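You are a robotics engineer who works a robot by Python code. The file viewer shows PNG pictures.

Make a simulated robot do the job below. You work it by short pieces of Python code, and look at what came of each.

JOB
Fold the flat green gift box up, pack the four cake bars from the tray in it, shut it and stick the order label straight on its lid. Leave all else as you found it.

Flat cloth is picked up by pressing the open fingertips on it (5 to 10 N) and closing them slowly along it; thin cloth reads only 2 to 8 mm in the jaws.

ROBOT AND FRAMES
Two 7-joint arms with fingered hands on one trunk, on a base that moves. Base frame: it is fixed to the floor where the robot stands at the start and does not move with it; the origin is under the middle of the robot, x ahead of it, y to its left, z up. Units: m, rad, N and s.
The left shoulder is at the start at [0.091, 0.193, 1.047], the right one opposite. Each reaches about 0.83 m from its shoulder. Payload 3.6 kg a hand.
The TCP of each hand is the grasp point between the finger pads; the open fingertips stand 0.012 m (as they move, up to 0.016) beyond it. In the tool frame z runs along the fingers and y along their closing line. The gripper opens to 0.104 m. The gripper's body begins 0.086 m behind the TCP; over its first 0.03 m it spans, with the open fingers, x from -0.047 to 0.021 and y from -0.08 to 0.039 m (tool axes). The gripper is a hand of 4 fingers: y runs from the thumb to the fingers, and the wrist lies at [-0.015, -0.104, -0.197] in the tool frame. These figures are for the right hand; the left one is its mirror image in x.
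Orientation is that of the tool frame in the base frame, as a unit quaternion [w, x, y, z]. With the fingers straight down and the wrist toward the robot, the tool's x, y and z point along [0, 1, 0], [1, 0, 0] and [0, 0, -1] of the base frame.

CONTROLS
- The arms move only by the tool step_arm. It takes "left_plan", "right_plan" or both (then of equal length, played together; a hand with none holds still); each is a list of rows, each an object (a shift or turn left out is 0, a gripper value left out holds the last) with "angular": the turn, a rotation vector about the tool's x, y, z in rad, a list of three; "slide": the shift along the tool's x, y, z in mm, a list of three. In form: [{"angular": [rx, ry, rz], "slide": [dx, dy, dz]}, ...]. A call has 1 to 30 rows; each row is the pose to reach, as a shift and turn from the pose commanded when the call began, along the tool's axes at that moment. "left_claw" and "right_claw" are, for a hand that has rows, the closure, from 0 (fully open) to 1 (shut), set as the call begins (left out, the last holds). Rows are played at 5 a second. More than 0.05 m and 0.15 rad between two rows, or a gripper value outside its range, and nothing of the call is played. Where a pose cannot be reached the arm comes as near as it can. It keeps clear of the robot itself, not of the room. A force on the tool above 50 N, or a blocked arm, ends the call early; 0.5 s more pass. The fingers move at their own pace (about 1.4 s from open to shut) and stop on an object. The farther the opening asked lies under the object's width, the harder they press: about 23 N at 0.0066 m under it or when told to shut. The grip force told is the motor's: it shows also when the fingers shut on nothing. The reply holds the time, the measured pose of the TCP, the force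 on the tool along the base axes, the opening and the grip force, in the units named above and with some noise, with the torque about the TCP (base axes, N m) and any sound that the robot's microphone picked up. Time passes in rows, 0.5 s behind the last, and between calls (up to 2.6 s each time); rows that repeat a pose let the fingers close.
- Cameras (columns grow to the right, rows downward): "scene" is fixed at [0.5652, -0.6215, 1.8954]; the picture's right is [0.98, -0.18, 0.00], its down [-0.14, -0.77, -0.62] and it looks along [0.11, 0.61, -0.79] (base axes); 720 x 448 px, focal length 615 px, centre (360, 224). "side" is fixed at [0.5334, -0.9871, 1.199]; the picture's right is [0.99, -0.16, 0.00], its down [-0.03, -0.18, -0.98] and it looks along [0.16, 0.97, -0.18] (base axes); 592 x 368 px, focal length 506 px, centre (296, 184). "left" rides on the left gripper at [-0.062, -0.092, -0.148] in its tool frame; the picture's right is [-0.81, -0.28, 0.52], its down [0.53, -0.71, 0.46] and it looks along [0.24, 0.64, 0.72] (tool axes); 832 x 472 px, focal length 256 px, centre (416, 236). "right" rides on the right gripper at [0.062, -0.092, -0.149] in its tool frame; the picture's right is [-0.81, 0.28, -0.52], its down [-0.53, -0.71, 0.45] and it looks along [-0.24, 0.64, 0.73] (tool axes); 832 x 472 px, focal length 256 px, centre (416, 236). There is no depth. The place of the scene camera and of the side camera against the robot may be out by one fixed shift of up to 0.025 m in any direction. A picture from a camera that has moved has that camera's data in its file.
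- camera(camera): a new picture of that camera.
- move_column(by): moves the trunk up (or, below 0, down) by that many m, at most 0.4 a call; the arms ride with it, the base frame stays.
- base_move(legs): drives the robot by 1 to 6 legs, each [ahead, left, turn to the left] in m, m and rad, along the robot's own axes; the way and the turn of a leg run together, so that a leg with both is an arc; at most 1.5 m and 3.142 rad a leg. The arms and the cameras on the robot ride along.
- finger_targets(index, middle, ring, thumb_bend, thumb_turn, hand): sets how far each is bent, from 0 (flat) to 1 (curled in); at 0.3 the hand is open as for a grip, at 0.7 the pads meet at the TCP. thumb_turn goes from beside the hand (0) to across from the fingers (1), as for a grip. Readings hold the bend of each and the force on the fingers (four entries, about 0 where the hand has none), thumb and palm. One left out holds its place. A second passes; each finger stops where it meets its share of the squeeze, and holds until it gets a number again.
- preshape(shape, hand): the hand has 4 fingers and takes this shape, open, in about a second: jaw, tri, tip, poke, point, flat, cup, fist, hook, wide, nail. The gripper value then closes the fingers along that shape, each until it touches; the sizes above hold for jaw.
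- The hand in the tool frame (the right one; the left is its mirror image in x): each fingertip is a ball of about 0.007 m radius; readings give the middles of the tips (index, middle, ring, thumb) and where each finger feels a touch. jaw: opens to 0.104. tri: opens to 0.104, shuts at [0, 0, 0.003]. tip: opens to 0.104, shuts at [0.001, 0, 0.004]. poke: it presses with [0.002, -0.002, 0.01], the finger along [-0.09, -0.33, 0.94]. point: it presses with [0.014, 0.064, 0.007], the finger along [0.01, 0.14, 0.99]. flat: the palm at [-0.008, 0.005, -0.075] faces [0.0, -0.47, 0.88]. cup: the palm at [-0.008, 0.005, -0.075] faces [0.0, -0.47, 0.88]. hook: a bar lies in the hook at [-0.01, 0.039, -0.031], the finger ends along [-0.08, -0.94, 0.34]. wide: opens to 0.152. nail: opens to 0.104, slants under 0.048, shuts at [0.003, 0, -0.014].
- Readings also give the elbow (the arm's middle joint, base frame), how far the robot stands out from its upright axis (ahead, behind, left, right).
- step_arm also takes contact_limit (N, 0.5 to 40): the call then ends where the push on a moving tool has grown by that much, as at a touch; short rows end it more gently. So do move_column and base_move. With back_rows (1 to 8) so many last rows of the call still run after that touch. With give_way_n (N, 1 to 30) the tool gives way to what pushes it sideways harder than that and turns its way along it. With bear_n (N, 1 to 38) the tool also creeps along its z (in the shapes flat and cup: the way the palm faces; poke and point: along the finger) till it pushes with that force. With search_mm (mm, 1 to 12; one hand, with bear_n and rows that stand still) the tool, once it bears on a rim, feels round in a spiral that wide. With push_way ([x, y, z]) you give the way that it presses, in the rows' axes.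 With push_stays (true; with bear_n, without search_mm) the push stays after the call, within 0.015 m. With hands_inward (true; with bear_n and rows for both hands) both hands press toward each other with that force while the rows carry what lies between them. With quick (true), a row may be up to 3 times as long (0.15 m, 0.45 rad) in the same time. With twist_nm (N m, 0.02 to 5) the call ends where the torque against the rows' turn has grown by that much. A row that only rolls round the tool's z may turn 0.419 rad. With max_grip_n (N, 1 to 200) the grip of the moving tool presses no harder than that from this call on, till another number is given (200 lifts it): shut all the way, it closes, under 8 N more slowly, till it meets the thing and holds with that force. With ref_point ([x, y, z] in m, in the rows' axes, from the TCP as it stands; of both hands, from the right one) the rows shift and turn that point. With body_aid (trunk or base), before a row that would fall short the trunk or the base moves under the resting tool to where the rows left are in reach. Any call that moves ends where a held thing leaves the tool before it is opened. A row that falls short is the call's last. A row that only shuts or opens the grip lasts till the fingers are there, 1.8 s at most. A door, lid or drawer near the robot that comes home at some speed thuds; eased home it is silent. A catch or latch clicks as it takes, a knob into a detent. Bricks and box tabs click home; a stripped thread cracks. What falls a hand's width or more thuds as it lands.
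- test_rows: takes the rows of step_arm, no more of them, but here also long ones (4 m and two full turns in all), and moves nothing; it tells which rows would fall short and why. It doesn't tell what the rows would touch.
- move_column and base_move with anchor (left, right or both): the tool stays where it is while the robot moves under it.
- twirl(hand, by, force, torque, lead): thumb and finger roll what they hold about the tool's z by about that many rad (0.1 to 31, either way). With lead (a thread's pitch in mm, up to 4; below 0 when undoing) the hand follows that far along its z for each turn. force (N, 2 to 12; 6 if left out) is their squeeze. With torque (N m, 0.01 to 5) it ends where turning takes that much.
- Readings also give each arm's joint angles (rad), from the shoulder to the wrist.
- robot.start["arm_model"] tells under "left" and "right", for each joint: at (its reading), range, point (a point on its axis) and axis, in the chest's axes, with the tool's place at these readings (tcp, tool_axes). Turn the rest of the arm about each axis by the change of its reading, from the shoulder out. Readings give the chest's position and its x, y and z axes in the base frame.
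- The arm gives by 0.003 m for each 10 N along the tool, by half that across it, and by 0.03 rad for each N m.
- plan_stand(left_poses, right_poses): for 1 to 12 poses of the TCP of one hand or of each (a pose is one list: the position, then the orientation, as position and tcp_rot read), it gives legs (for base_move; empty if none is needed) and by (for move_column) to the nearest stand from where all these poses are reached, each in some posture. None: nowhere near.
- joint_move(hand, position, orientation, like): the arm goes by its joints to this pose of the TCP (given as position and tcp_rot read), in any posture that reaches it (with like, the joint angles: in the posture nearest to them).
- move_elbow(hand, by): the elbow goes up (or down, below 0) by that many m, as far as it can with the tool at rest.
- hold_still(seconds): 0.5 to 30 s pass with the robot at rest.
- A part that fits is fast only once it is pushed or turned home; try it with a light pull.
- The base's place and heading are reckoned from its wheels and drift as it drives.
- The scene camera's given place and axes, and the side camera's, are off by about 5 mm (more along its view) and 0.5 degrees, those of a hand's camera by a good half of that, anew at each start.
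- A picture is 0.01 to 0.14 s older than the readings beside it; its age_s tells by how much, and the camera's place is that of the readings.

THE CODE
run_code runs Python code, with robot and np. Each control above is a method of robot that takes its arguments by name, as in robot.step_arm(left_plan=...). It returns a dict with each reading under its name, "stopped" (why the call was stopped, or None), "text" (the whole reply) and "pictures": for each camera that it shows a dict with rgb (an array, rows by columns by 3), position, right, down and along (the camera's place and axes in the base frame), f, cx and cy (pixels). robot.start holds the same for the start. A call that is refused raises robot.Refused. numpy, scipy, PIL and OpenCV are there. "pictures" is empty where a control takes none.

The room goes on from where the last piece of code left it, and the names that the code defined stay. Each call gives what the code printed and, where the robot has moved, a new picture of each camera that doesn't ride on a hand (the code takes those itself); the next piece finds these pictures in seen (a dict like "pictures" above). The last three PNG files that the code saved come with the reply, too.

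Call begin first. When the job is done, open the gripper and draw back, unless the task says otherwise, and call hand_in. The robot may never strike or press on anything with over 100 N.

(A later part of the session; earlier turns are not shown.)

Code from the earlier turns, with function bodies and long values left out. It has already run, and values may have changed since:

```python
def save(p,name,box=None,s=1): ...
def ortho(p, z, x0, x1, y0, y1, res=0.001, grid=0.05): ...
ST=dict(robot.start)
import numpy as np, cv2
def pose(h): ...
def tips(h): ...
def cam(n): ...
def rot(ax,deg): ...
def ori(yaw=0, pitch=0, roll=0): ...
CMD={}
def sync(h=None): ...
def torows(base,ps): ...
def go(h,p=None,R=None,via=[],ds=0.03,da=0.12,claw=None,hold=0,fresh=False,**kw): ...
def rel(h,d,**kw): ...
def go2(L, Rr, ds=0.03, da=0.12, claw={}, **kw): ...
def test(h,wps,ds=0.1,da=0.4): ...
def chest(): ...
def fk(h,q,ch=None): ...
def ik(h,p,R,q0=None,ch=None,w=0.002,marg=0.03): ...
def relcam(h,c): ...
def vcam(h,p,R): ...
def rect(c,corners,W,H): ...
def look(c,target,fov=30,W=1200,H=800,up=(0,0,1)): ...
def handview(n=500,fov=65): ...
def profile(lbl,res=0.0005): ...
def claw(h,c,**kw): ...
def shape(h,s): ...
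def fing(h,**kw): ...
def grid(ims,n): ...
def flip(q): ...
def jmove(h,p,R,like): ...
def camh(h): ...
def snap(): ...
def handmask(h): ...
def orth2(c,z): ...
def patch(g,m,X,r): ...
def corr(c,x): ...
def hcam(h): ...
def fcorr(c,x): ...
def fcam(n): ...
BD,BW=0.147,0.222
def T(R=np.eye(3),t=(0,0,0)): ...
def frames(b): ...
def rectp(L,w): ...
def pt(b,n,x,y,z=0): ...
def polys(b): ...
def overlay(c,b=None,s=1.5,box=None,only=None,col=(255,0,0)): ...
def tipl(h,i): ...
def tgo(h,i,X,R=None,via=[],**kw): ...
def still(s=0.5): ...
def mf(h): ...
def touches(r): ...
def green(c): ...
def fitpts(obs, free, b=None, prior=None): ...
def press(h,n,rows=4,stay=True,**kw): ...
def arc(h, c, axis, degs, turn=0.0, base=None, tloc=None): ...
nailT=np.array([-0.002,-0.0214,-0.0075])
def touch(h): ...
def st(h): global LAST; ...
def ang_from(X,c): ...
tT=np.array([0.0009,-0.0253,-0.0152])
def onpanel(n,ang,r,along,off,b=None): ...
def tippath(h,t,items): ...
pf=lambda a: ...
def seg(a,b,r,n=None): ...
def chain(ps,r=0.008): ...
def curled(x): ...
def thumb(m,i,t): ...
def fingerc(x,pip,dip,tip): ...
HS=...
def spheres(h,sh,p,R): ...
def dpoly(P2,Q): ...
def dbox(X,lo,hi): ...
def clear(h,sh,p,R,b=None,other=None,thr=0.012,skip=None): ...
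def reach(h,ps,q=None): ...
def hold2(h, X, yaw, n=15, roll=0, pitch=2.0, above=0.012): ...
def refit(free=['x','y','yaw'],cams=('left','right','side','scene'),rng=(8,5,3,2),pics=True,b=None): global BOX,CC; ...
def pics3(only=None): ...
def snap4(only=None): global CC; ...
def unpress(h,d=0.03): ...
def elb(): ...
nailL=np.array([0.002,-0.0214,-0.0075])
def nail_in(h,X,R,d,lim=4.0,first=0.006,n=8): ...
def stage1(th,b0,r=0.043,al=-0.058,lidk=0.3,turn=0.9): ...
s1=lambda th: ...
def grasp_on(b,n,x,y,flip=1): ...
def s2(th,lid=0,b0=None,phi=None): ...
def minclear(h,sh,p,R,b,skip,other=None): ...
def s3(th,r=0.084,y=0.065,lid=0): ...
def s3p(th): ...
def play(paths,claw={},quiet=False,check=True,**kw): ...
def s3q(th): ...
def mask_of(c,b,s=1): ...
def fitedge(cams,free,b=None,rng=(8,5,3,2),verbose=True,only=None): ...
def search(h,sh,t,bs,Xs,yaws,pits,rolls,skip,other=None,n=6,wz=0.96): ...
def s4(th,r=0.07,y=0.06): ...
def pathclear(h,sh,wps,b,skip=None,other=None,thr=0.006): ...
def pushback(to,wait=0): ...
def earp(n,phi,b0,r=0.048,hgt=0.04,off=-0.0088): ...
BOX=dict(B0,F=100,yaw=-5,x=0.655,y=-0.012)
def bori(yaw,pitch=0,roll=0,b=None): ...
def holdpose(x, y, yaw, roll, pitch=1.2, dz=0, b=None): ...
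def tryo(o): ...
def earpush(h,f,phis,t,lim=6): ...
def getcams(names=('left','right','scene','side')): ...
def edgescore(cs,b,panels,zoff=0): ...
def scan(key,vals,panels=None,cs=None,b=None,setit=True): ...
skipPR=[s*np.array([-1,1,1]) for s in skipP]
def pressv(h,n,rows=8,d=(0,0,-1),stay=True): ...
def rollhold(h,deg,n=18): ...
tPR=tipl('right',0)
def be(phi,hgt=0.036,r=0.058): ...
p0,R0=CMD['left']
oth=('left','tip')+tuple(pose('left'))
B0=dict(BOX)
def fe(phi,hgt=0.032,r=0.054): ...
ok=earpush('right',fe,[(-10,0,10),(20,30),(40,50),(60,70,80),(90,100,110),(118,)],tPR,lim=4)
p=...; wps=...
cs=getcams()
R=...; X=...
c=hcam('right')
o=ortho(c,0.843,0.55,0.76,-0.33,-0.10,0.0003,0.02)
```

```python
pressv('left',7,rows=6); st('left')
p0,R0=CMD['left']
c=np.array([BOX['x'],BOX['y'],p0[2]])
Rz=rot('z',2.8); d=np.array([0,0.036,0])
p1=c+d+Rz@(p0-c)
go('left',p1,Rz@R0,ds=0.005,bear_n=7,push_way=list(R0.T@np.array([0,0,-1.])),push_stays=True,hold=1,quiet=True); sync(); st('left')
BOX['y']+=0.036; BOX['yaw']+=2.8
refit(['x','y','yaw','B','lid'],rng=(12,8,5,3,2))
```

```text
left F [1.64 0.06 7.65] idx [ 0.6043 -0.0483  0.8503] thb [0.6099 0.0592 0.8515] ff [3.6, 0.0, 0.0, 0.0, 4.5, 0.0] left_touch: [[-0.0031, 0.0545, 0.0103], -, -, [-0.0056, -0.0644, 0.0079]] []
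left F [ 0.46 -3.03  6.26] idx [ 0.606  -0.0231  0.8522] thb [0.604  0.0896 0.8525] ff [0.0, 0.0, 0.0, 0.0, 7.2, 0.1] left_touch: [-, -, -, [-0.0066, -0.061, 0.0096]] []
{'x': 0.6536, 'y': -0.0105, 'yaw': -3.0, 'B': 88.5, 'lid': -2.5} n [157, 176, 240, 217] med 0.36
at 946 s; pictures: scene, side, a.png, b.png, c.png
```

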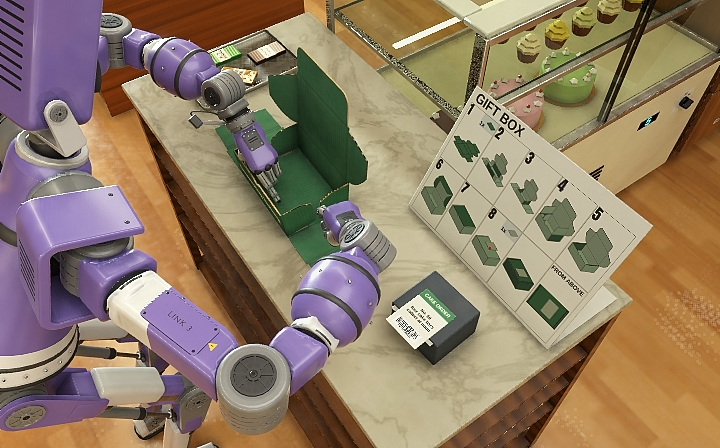

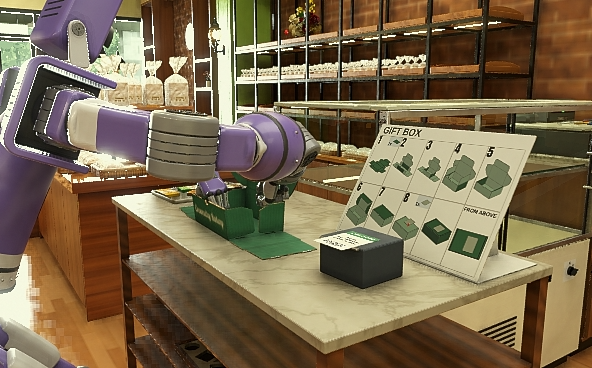

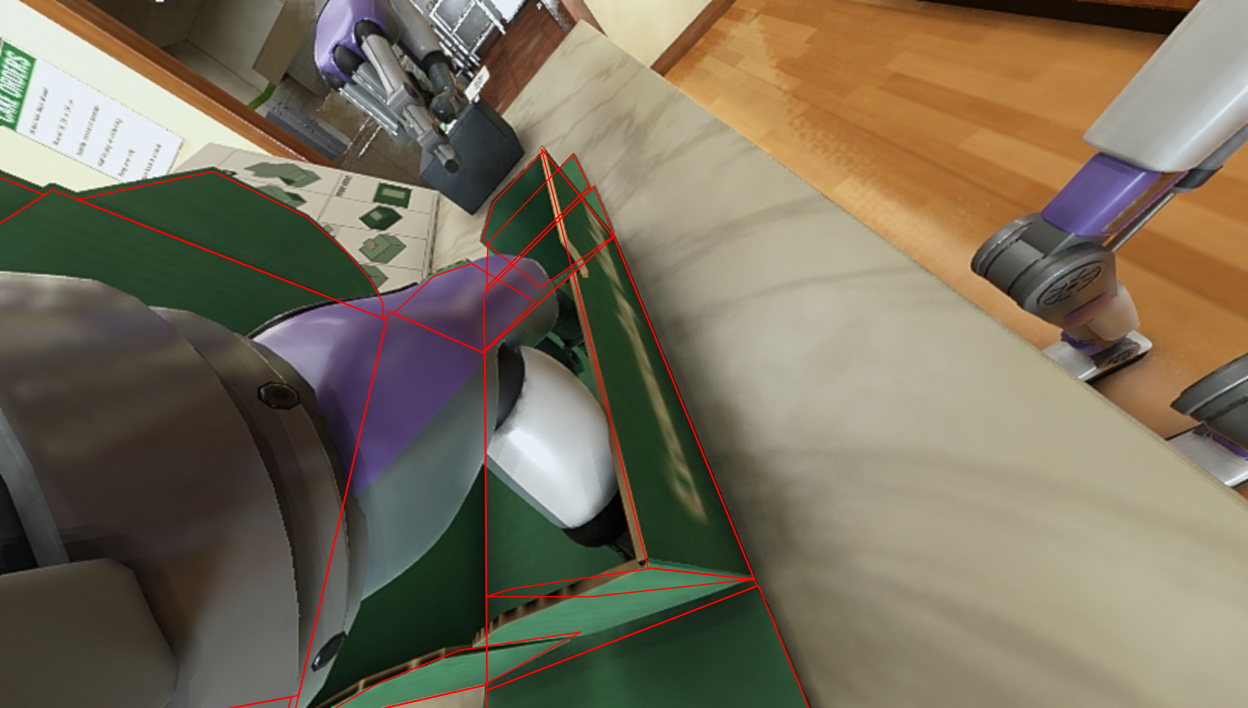

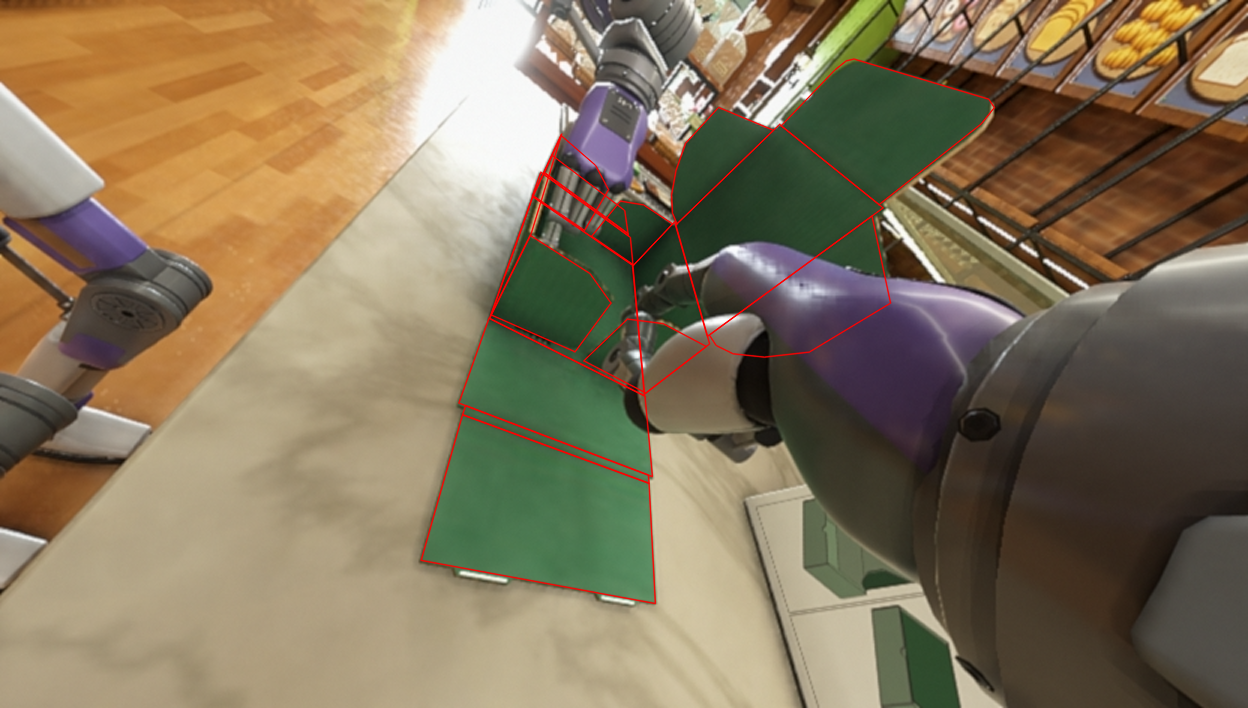

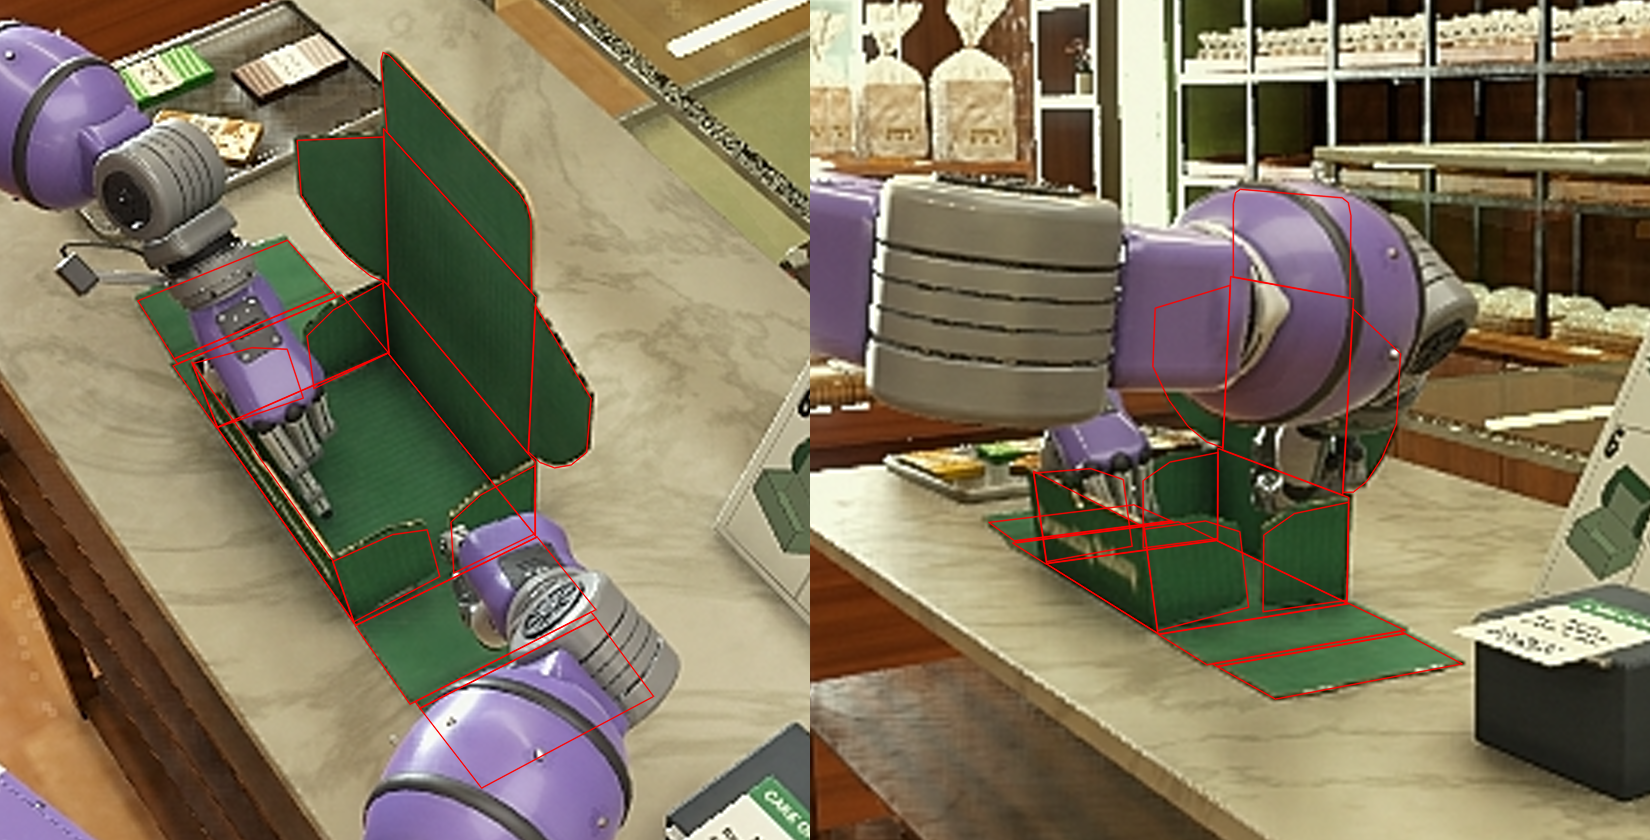

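```python
for k,v in HS.items():
    print(k,type(v),[np.shape(a) for a in v] if isinstance(v,tuple) else np.shape(v))
print(np.round(np.array(HS['tip'])*1000).astype(int).tolist())
print(np.round(np.array(HS['tip1'])*1000).astype(int).tolist())
cs=getcams()
scan('eFL',np.arange(50,140,1.),None,cs); scan('fL',np.arange(0,60,1.),None,cs); scan('fR',np.arange(-20,40,1.),None,cs)
print(BOX)
```

```text
jaw <class 'list'> (68, 4)
jaw1 <class 'list'> (69, 4)
tip <class 'list'> (69, 4)
tip1 <class 'list'> (69, 4)
nailT <class 'list'> (70, 4)
point <class 'list'> (70, 4)
poke <class 'list'> (70, 4)
[[2, 30, -81, 8], [2, 31, -75, 8], [2, 32, -69, 8], [2, 34, -63, 8], [2, 35, -58, 8], [2, 36, -52, 8], [2, 38, -46, 8], [2, 39, -40, 8], [2, 40, -34, 8], [2, 40, -34, 8], [2, 42, -28, 8], [2, 44, -22, 8], [2, 46, -16, 8], [2, 48, -10, 8], [2, 48, -10, 7], [2, 51, -3, 7], [2, 54, 4, 7], [-10, 30, -81, 8], [-10, 30, -74, 8], [-10, 29, -68, 8], [-10, 29, -62, 8], [-10, 28, -55, 8], [-10, 28, -48, 8], [-10, 28, -42, 8], [-10, 27, -36, 8], [-10, 27, -29, 8], [-10, 27, -29, 8], [-10, 20, -30, 8], [-10, 14, -30, 8], [-10, 7, -30, 8], [-10, 0, -31, 8], [-10, 0, -31, 8], [-10, -2, -39, 8], [-10, -4, -47, 8], [-28, 30, -81, 8], [-28, 30, -74, 8], [-28, 29, -68, 8], [-28, 29, -62, 8], [-28, 28, -55, 8], [-28, 28, -48, 8], [-28, 28, -42, 8], [-28, 27, -36, 8], [-28, 27, -29, 8], [-28, 27, -29, 8], [-28, 20, -30, 8], [-28, 14, -30, 8], [-28, 7, -30, 8], [-28, 0, -31, 8], [-28, 0, -31, 8], [-28, -2, -39, 8], [-28, -4, -47, 8], [3, -32, -95, 15], [3, -34, -89, 15], [2, -36, -82, 15], [2, -37, -76, 15], [1, -39, -69, 15], [1, -41, -63, 15], [0, -43, -56, 15], [0, -44, -50, 15], [0, -44, -50, 10], [0, -47, -44, 10], [0, -50, -37, 10], [0, -52, -30, 10], [0, -54, -24, 10], [0, -57, -18, 10], [0, -57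, -18, 8], [0, -58, -11, 8], [0, -58, -5, 8], [0, -59, 2, 8]]
[[2, 30, -81, 8], [2, 28, -75, 8], [2, 26, -69, 8], [2, 25, -63, 8], [2, 23, -57, 8], [2, 21, -51, 8], [2, 19, -45, 8], [2, 17, -39, 8], [2, 16, -34, 8], [2, 16, -34, 8], [2, 13, -27, 8], [2, 11, -21, 8], [2, 9, -15, 8], [2, 6, -9, 8], [2, 6, -9, 7], [2, 6, -2, 7], [2, 5, 4, 7], [-10, 30, -81, 8], [-10, 30, -74, 8], [-10, 29, -68, 8], [-10, 29, -62, 8], [-10, 28, -55, 8], [-10, 28, -48, 8], [-10, 28, -42, 8], [-10, 27, -36, 8], [-10, 27, -29, 8], [-10, 27, -29, 8], [-10, 20, -30, 8], [-10, 14, -30, 8], [-10, 7, -30, 8], [-10, 0, -31, 8], [-10, 0, -31, 8], [-10, -2, -39, 8], [-10, -4, -47, 8], [-28, 30, -81, 8], [-28, 30, -74, 8], [-28, 29, -68, 8], [-28, 29, -62, 8], [-28, 28, -55, 8], [-28, 28, -48, 8], [-28, 28, -42, 8], [-28, 27, -36, 8], [-28, 27, -29, 8], [-28, 27, -29, 8], [-28, 20, -30, 8], [-28, 14, -30, 8], [-28, 7, -30, 8], [-28, 0, -31, 8], [-28, 0, -31, 8], [-28, -2, -39, 8], [-28, -4, -47, 8], [3, -32, -95, 15], [3, -31, -88, 15], [2, -30, -82, 15], [2, -29, -75, 15], [1, -28, -69, 15], [1, -27, -62, 15], [0, -26, -56, 15], [0, -26, -49, 15], [0, -26, -49, 10], [0, -22, -43, 10], [0, -20, -37, 10], [0, -16, -30, 10], [0, -14, -24, 10], [0, -10, -18, 10], [0, -10, -18, 8], [0, -9, -11, 8], [0, -8, -5, 8], [0, -6, 2, 8]]
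eFL peaks [(118.0, 41.7), (126.0, 41.0), (129.0, 41.0), (92.0, 40.7)]
fL peaks [(36.0, 39.6), (51.0, 23.8), (56.0, 22.9), (3.0, 14.9)]
fR peaks [(3.0, 46.0), (1.0, 45.8), (36.0, 36.7), (39.0, 35.2)]
{'x': 0.6536023554194755, 'y': -0.010489121685798068, 'z': 0.841, 'yaw': -2.9895225090319046, 'pitch': 0, 'roll': 0, 'F': 84.0, 'B': 88.47941622665422, 'lid': -2.500443535417116, 'tuck': 2.8982613367396746, 'eFL': 118.0, 'eFR': 88.0, 'eBL': 94.0, 'eBR': 89.0, 'sL': 0, 'sR': 0, 'rL': 0, 'rR': 0, 'iL': 0, 'iR': 0, 'fL': 36.0, 'fR': 3.0}
at 949 s; pictures: none, as the robot has not moved
```

```python
BOX['eFL']=92
def mkhs(a,b,f,name):
    HS[name]=(np.array(HS[a])*(1-f)+np.array(HS[b])*f).tolist()
mkhs('tip','tip1',0.25,'tip25'); mkhs('tip','tip1',0.5,'tip50')
unpress('left',0.012); sync()
p0,R0=CMD['left']
wps=[(p0+[0.02,-0.015,0.01],R0),(p0+[0.02,-0.015,0.10],R0),(np.array([0.60,0.23,1.0]),ori(-70,5))]
print(pathclear('left','tip',wps,BOX))
go('left',wps[-1][0],wps[-1][1],via=wps[:-1],quiet=True)
rel('right',[0,0,0.04],quiet=True)
shape('right','tip'); claw('right',0.2)
p,R=holdpose(-0.015,-0.035,90,-6)
wps=[(p+[0,-0.01,0.11],R),(p+[0,0,0.005],R)]
print(pathclear('right','tip25',wps,BOX))
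go('right',wps[-1][0],R,via=wps[:-1],quiet=True); st('right')
pressv('right',18); st('right')
cs=getcams()
scan('F',np.arange(70,100,1.),['F','eFR','eFL'],cs)
for k in ('eFL','eBL'): scan(k,np.arange(60,120,1.),None,cs)
refit(['x','y','yaw','B','lid'])
```

```text
{'eFL': (0, [0, -57, -18])}
{'bot': (5, [0, -46, 2])}
right F [-0.07  0.48 -0.23] idx [0.6364 0.0039 0.8538] thb [ 0.631  -0.0949  0.8542] ff [0.1, 0.0, 0.0, 0.0, 0.0, 0.0] None []
right F [-0.64  4.98 15.72] idx [0.6355 0.0065 0.85  ] thb [ 0.6308 -0.0876  0.8505] ff [0.1, 0.0, 0.0, 0.0, 16.6, 0.0] right_touch: [-, -, -, [0.0021, -0.0519, 0.0106]] []
F peaks [(88.0, 181.0), (91.0, 173.3), (72.0, 138.4), (75.0, 133.9)]
eFL peaks [(93.0, 48.6), (88.0, 46.8), (106.0, 29.8), (112.0, 29.1)]
eBL peaks [(88.0, 37.9), (83.0, 37.1), (85.0, 37.0), (72.0, 29.9)]
{'x': 0.653, 'y': -0.0065, 'yaw': -3.0, 'B': 87.1, 'lid': -0.7} n [219, 97, 306, 269] med 0.38
at 967 s; pictures: scene, side, a.png, b.png, c.png
```

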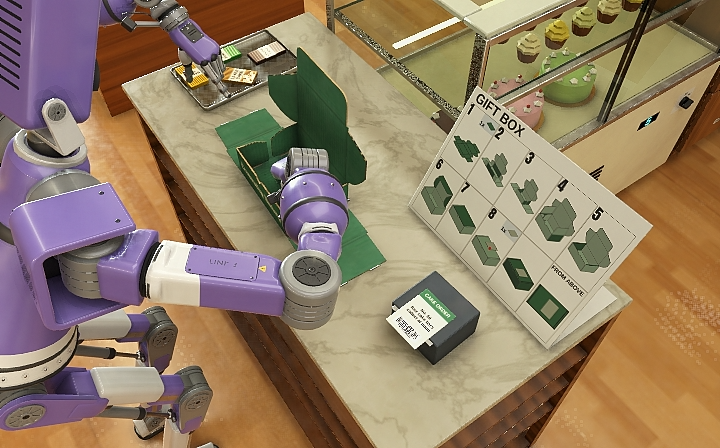

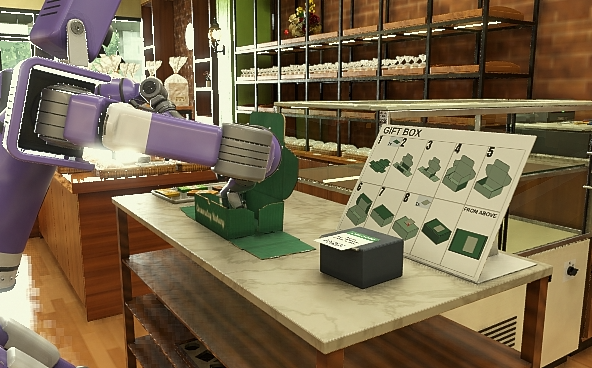

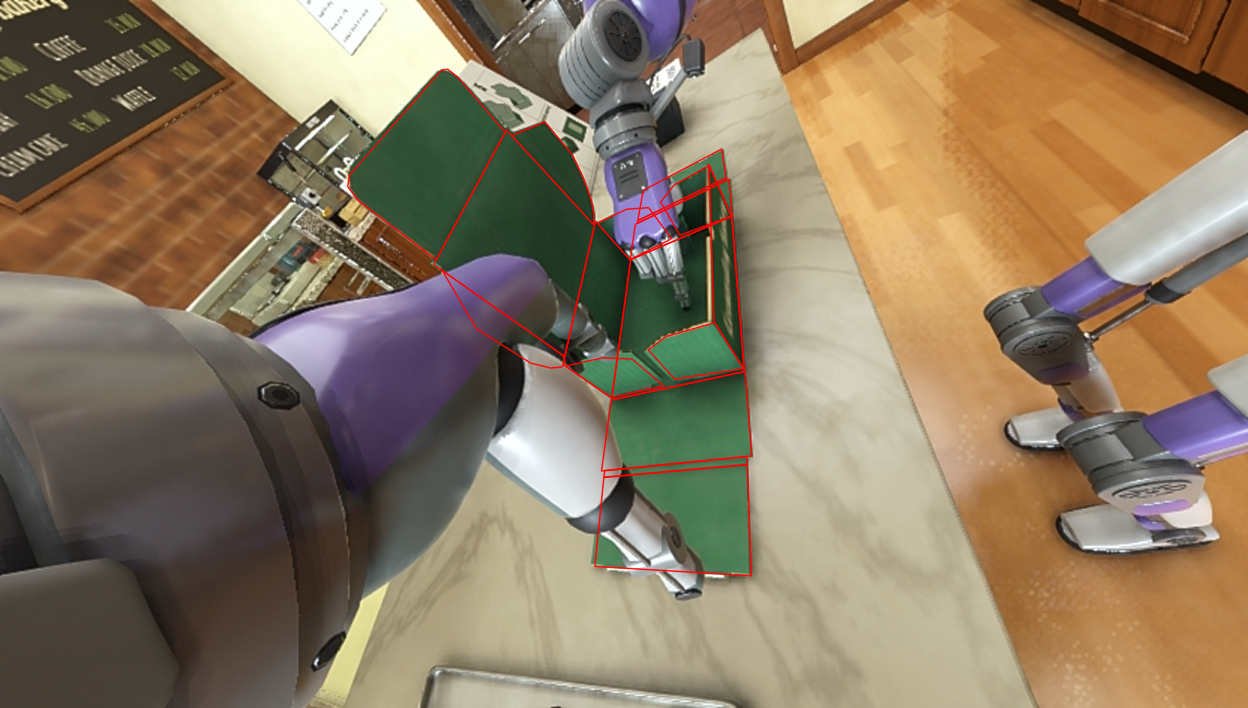

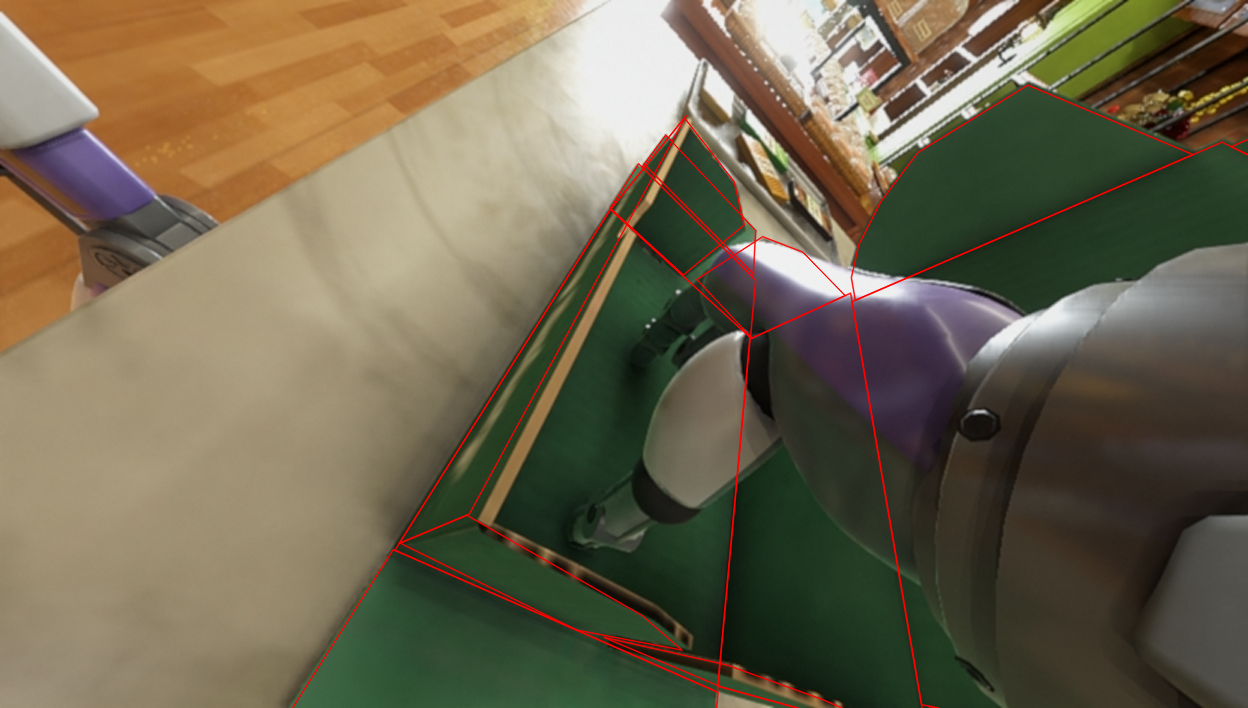

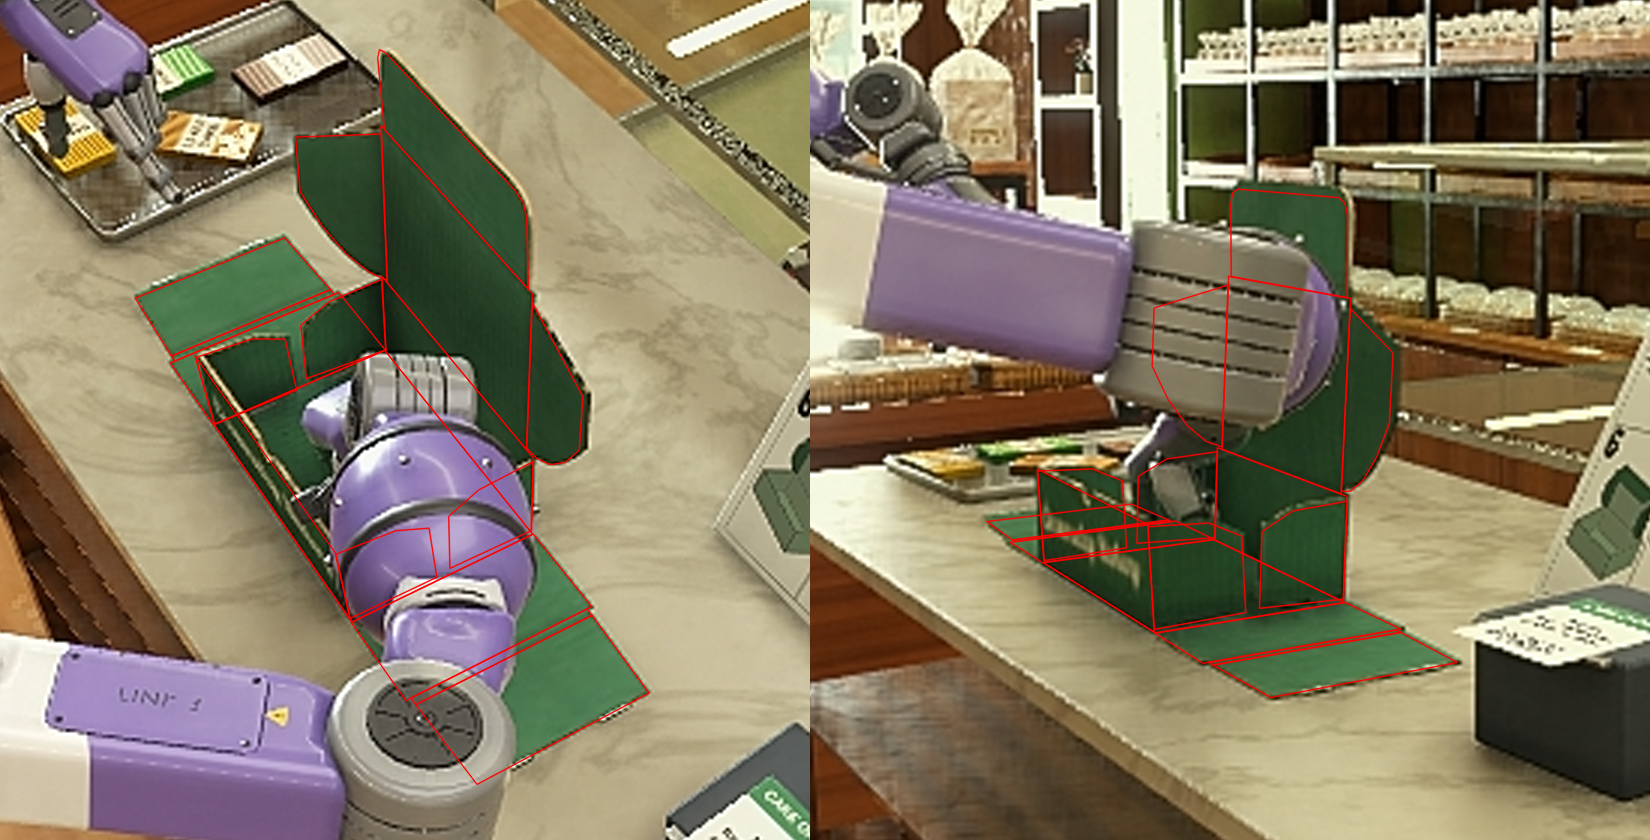

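```python
from scipy.spatial.transform import Rotation as Rot
def ffs(h): return np.array(ST[h+'_finger forces'])
def balance(h,n=18,it=3):
    for i in range(it):
        f=ffs(h); a,b_=f[0],f[4]
        if abs(a-b_)<0.35*(a+b_): break
        tp=tips(h); d=tp[0]-tp[3]; ax=np.cross(d,[0,0,-1.])
        deg=(b_-a)/(a+b_)*1.3
        sync()
        w=arc(h,(tp[0]+tp[3])/2,ax,[deg],1.0)
        go(h,w[0][0],w[0][1],bear_n=n,push_stays=True,hold=3,quiet=True,push_way=list(CMD[h][1].T@np.array([0,0,-1.])))
        sync()
    st(h)
balance('right')
claw('left',0.5); print(tipl('left',0),tipl('left',3))
BOX['F']=89;BOX['eFL']=91
oth=('right','tip25')+tuple(pose('right'))
tI,tTh=tipl('left',0),tipl('left',3)
def keyturn(f,pit=8,ri=0.008,zh=0.098,gap=0.0):
    b=dict(BOX); b['fL']=f
    Xi=pt(b,'fL',ri,-zh,-0.0088-gap)
    L=np.linalg.norm((tI-tTh)[:2]); 
    dr=np.sqrt(L**2-(0.0176+2*gap)**2)
    Xt=pt(b,'fL',ri+dr,-zh,0.0088+gap)
    d=Xi-Xt; yaw=np.degrees(np.arctan2(d[1],d[0]))
    R=ori(yaw,pit)
    return b,Xi-R@tI,R,yaw,dr
for f,g in ((36,0.006),(36,0),(15,0),(0,0),(-15,0),(-28,0)):
    b,p,R,yaw,dr=keyturn(f,gap=g)
    print(f,g,round(yaw),round(dr,3),p,clear('left','tip50',p,R,b,other=oth,thr=0.012))
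```

```text
right F [-1.45 -3.4  19.59] idx [0.6382 0.0074 0.8496] thb [ 0.6313 -0.0953  0.85  ] ff [10.9, 0.0, 0.0, 0.0, 8.7, 0.1] right_touch: [[0.0032, 0.0557, 0.0101], -, -, [0.0052, -0.0589, 0.0085]] []
[-0.0001  0.0327  0.0041] [ 0.0003 -0.0338  0.0029]
36 0.006 -31 0.06 [0.7215 0.1206 1.0153] {'lid': (7, [-2, 27, -9]), 'tuck': (11, [-8, 26, -83]), 'fL': (-3, [-2, 28, -28])}
36 0 -42 0.064 [0.7202 0.1225 1.0156] {'lid': (4, [-2, 30, 4]), 'fL': (-7, [-2, 28, -28])}
15 0 -63 0.064 [0.7336 0.1279 1.0153] {'lid': (4, [-2, 30, 4]), 'fL': (-7, [-2, 28, -28])}
0 0 -78 0.064 [0.744  0.1287 1.0152] {'lid': (4, [-2, 30, 4]), 'fL': (-7, [-2, 28, -28])}
-15 0 -93 0.064 [0.7542 0.1267 1.0151] {'lid': (4, [-2, 30, 4]), 'tuck': (12, [-2, 28, -40]), 'fL': (-7, [-2, 28, -28])}
-28 0 -106 0.064 [0.7624 0.123  1.015 ] {'lid': (4, [-2, 30, 4]), 'tuck': (11, [-2, 28, -40]), 'fL': (-7, [-2, 28, -28])}
at 971 s; pictures: scene, side
```

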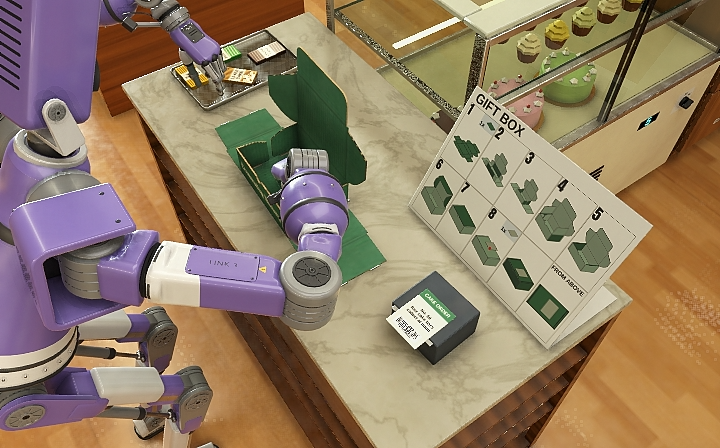

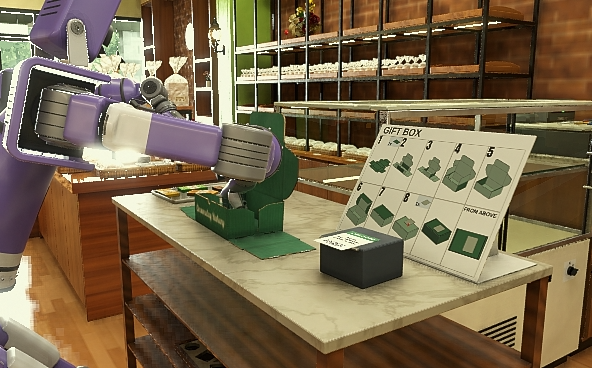

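```python
claw('left',0.64); tI,tTh=tipl('left',0),tipl('left',3); print(tI,tTh)
mkhs('tip','tip1',0.64,'tip64')
def keyturn(f,pit=0,roll=-6,ri=0.008,zh=0.103,gap=0.0):
    b=dict(BOX); b['fL']=f
    Xi=pt(b,'fL',ri,-zh,-0.0088-gap)
    L=np.linalg.norm((tI-tTh)[:2]); 
    dr=np.sqrt(L**2-(0.0176+2*gap)**2)
    Xt=pt(b,'fL',ri+dr,-zh,0.0088+gap)
    d=Xi-Xt; yaw=np.degrees(np.arctan2(d[1],d[0]))
    R=ori(yaw,pit,roll)
    return b,Xi-R@tI,R,yaw,dr
for pit,roll in ((0,0),(0,-6),(-4,-6),(0,-12)):
  for f,g in ((36,0.006),(36,0),(0,0),(-28,0)):
    b,p,R,yaw,dr=keyturn(f,pit,roll,gap=g)
    print(pit,roll,f,g,round(yaw),round(dr,3),clear('left','tip64',p,R,b,other=oth,thr=0.012), reach('left',[(p,R)]) if f==-28 else '')
```

```text
[-0.0001  0.025   0.0043] [ 0.0001 -0.026   0.0029]
0 0 36 0.006 -22 0.042 {'lid': (4, [-2, 24, -34]), 'tuck': (-4, [-8, 26, -83]), 'fL': (1, [-2, 21, -9])} 
0 0 36 0 -37 0.048 {'lid': (1, [-2, 24, -34]), 'tuck': (-6, [-8, 26, -83]), 'fL': (-5, [-2, 23, -21])} 
0 0 0 0 -73 0.048 {'lid': (-1, [-2, 24, -34]), 'tuck': (-7, [-8, 26, -83]), 'fL': (-5, [-2, 23, -21])} 
0 0 -28 0 -101 0.048 {'lid': (-2, [-2, 24, -34]), 'tuck': (-8, [-8, 26, -83]), 'fL': (-5, [-2, 23, -21])} (np.float64(0.0), array([ 2.12,  0.47, -1.31,  0.91,  2.05, -1.61, -1.24]))
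0 -6 36 0.006 -22 0.042 {'lid': (6, [-2, 21, -9]), 'tuck': (5, [-8, 26, -83]), 'fL': (2, [-2, 21, -9])} 
0 -6 36 0 -37 0.048 {'lid': (3, [-2, 23, 4]), 'tuck': (1, [-8, 26, -83]), 'fL': (-4, [-2, 21, -9])} 
0 -6 0 0 -73 0.048 {'lid': (2, [-2, 24, -34]), 'tuck': (-2, [-8, 26, -83]), 'fL': (-4, [-2, 21, -9])} 
0 -6 -28 0 -101 0.048 {'lid': (2, [-2, 24, -34]), 'tuck': (-5, [-8, 26, -83]), 'fL': (-4, [-2, 21, -9])} (np.float64(0.0001), array([ 2.14,  0.36, -1.33,  0.69,  2.06, -1.73, -1.28]))
-4 -6 36 0.006 -22 0.042 {'lid': (6, [-2, 21, -9]), 'tuck': (6, [-8, 20, -85]), 'fL': (2, [-2, 21, -9])} 
-4 -6 36 0 -37 0.048 {'lid': (3, [-2, 23, -21]), 'tuck': (-1, [-8, 26, -83]), 'fL': (-3, [-2, 21, -9])} 
-4 -6 0 0 -73 0.048 {'lid': (1, [-2, 24, -34]), 'tuck': (-5, [-8, 26, -83]), 'fL': (-3, [-2, 21, -9])} 
-4 -6 -28 0 -101 0.048 {'lid': (1, [-2, 24, -34]), 'tuck': (-8, [-8, 26, -83]), 'fL': (-3, [-2, 21, -9])} (np.float64(0.0001), array([ 2.16,  0.35, -1.35,  0.72,  2.02, -1.73, -1.25]))
0 -12 36 0.006 -22 0.042 {'lid': (6, [-2, 23, 4]), 'fL': (3, [0, -27, -18])} 
0 -12 36 0 -37 0.048 {'lid': (3, [-2, 23, 4]), 'tuck': (9, [-8, 26, -83]), 'fL': (-2, [-2, 23, 4])} 
0 -12 0 0 -73 0.048 {'lid': (3, [-2, 23, 4]), 'tuck': (6, [-8, 26, -83]), 'fL': (-2, [-2, 21, -9])} 
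0 -12 -28 0 -101 0.048 {'lid': (3, [-2, 23, 4]), 'tuck': (3, [-8, 26, -83]), 'fL': (-2, [-2, 21, -9])} (np.float64(0.0008), array([ 2.18,  0.15, -1.37,  0.26,  2.05, -1.9 , -1.42]))
at 972 s; pictures: scene, side
```

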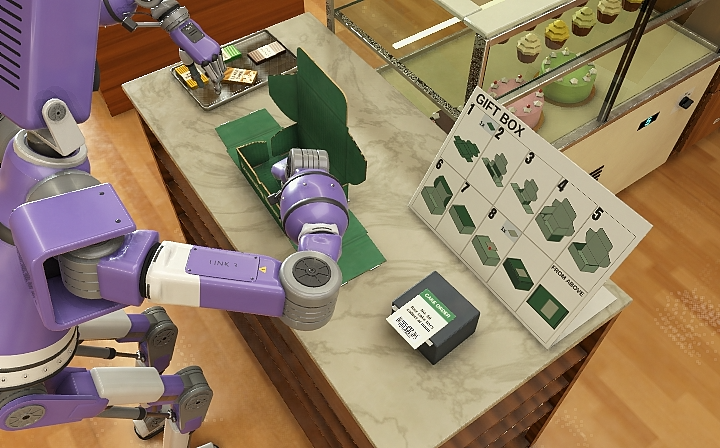

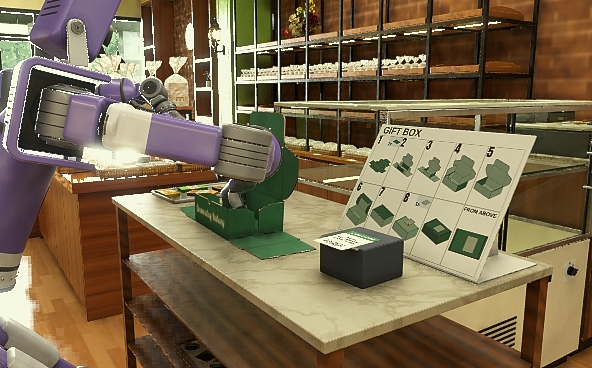

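```python
def kt(f,g=0): return keyturn(f,3,np.interp(f,(-28,36),(-8,-11)),ri=0.010,gap=g)
b,p,R,yaw,dr=kt(36,0.006)
wps=[(np.array([0.64,0.20,1.07]),ori(-50,3,-5)),(p+[-0.012,0.025,0.055],R),(p+[-0.004,0.008,0.025],R),(p,R)]
print(pathclear('left','tip64',wps,BOX,other=oth,thr=0.01))
print(test('left',wps+[kt(f)[1:3] for f in (36,0,-28)]))
go('left',p,R,via=wps[:-1],ds=0.02,quiet=True); st('left'); elb()
snap4()
```

```text
{'fL': (2, [-2, 21, -9]), 'lid': (8, [-2, 23, 4])}
every row is in reach
left fingertips at the last pose, as now bent (base frame): [[0.629, 0.446, 1.018], [0.637, 0.481, 1.066], [0.653, 0.488, 1.071], [0.617, 0.496, 1.017]]
left F [-0.32  0.06  0.19] idx [0.7511 0.1045 1.0192] thb [0.7028 0.1242 1.0173] ff [0.0, 0.0, 0.0, 0.0, 0.0, 0.0] None []
elbows [0.449 0.417 1.154] [ 0.474 -0.388  1.084]
at 976 s; pictures: scene, side, a.png, b.png, c.png
```

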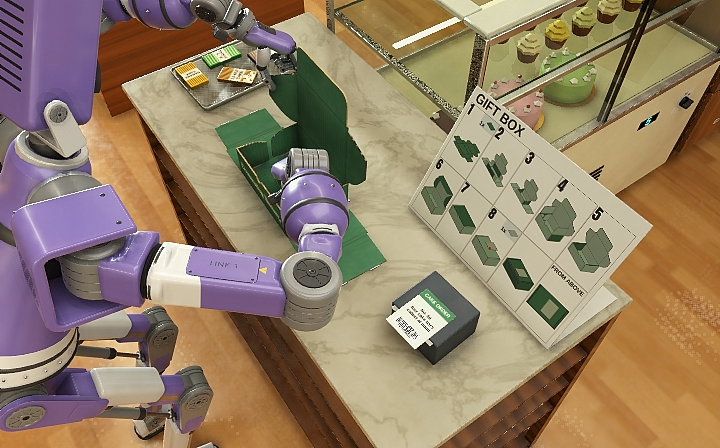

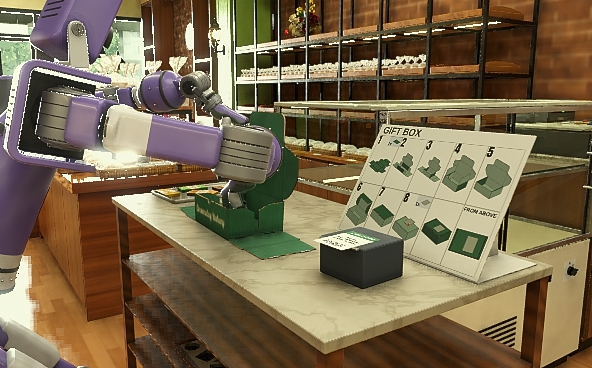

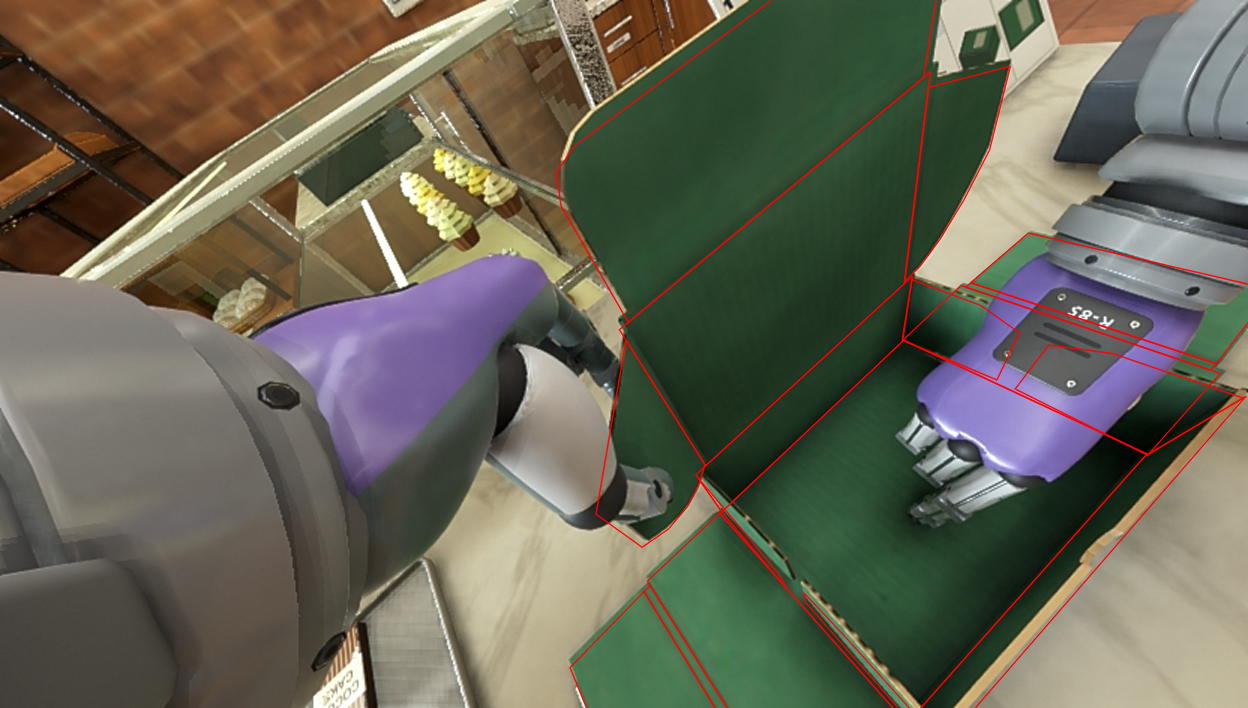

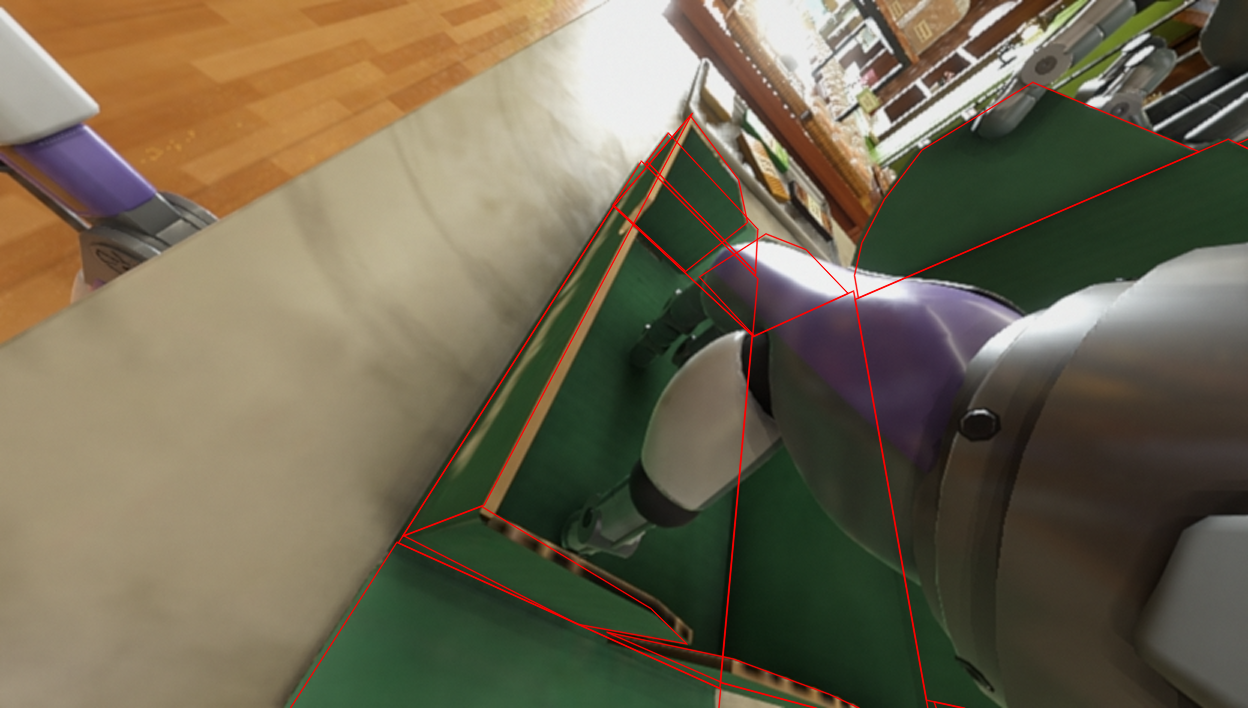

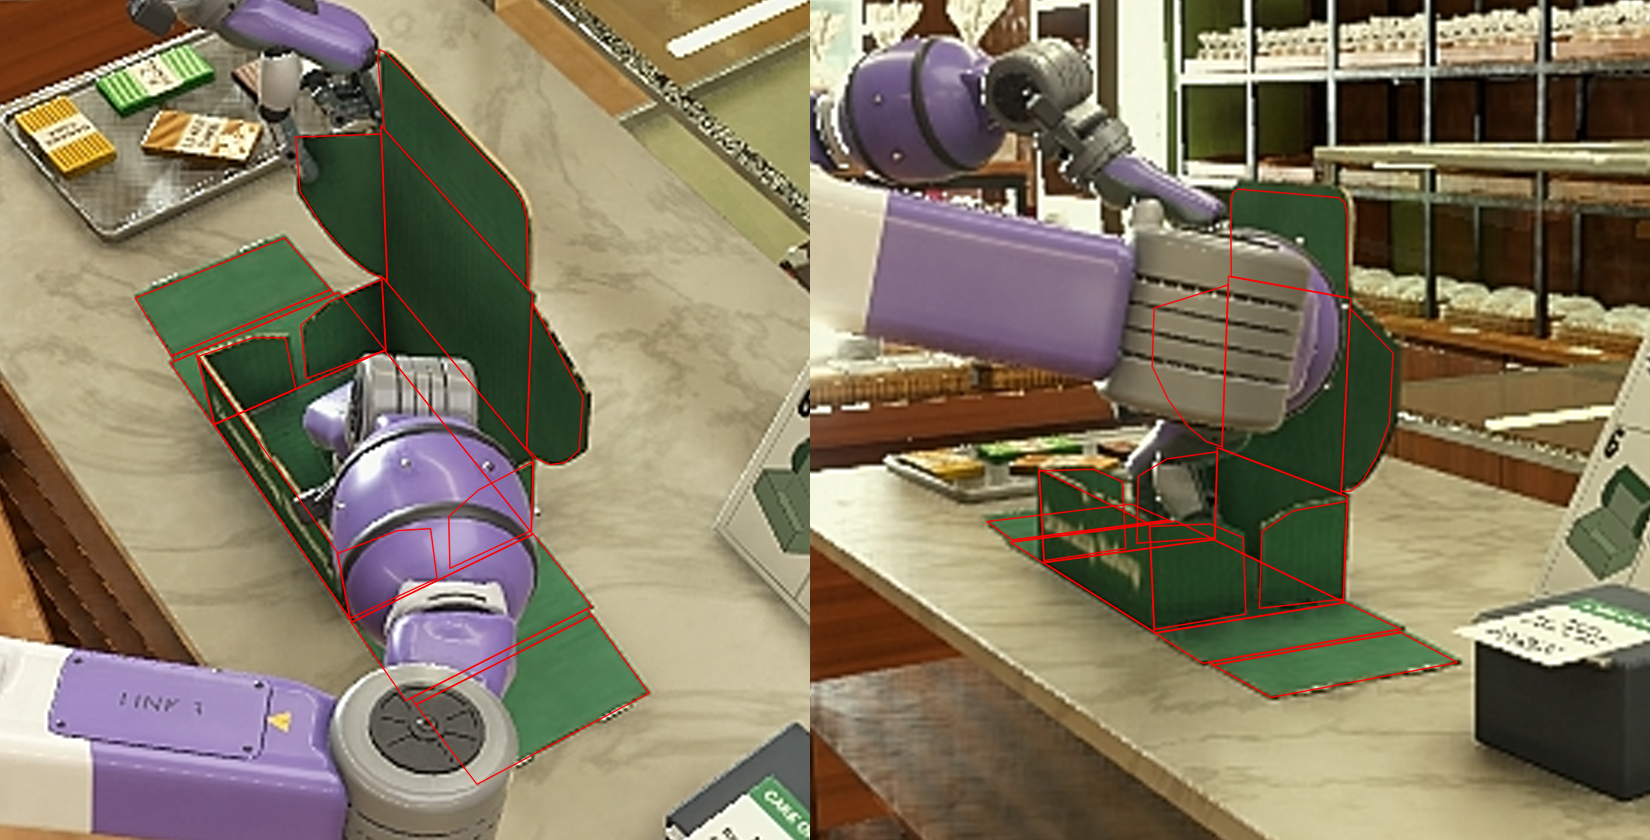

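```python
for fs in ((36,25,15),(5,-5),(-12,),(-18,),(-24,)):
    wps=[kt(f)[1:3] for f in fs]
    go('left',wps[-1][0],wps[-1][1],via=wps[:-1],da=0.08,quiet=True,hold=1)
    print(fs[-1],end=' '); st('left')
    if max(ffs('left'))>6: break
cs=getcams(); scan('fL',np.arange(-40,40,1.),None,cs); snap4()
```

```text
15 left F [-0.36  0.13 -0.53] idx [0.7507 0.0995 1.0201] thb [0.7232 0.1451 1.0183] ff [1.0, 0.0, 0.0, 0.0, 0.9, 0.1] left_touch: [[-0.0055, 0.0239, 0.0037], -, -, [0.0067, -0.025, 0.0016]] []
-5 left F [ 0.25 -0.04  0.07] idx [0.7521 0.1003 1.0222] thb [0.7422 0.1499 1.0192] ff [0.7, 0.0, 0.1, 0.0, 0.9, 0.0] left_touch: [[-0.0056, 0.0233, 0.0043], -, -, [0.0052, -0.023, 0.002]] []
-12 left F [-0.07  0.06  0.64] idx [0.7542 0.0987 1.0188] thb [0.7503 0.1491 1.0158] ff [0.9, 0.0, 0.1, 0.0, 1.1, 0.0] left_touch: [[-0.0057, 0.0221, 0.0036], -, -, [0.0059, -0.0242, 0.0024]] []
-18 left F [0.41 0.71 0.73] idx [0.755  0.0969 1.0197] thb [0.7565 0.1474 1.0167] ff [0.7, 0.0, 0.0, 0.1, 1.1, 0.0] left_touch: [[-0.0063, 0.0228, 0.004], -, -, [0.0057, -0.0235, 0.0021]] []
-24 left F [-0.47  0.36 -0.08] idx [0.7557 0.0962 1.0196] thb [0.7624 0.1463 1.0168] ff [1.0, 0.1, 0.1, 0.0, 1.3, 0.1] left_touch: [[-0.0073, 0.0381, -0.0394], -, -, [0.0051, -0.0246, 0.001]] []
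fL peaks [(-20.0, 39.9), (-11.0, 31.6), (-2.0, 30.9), (-28.0, 30.5)]
at 986 s; pictures: scene, side, a.png, b.png, c.png
```

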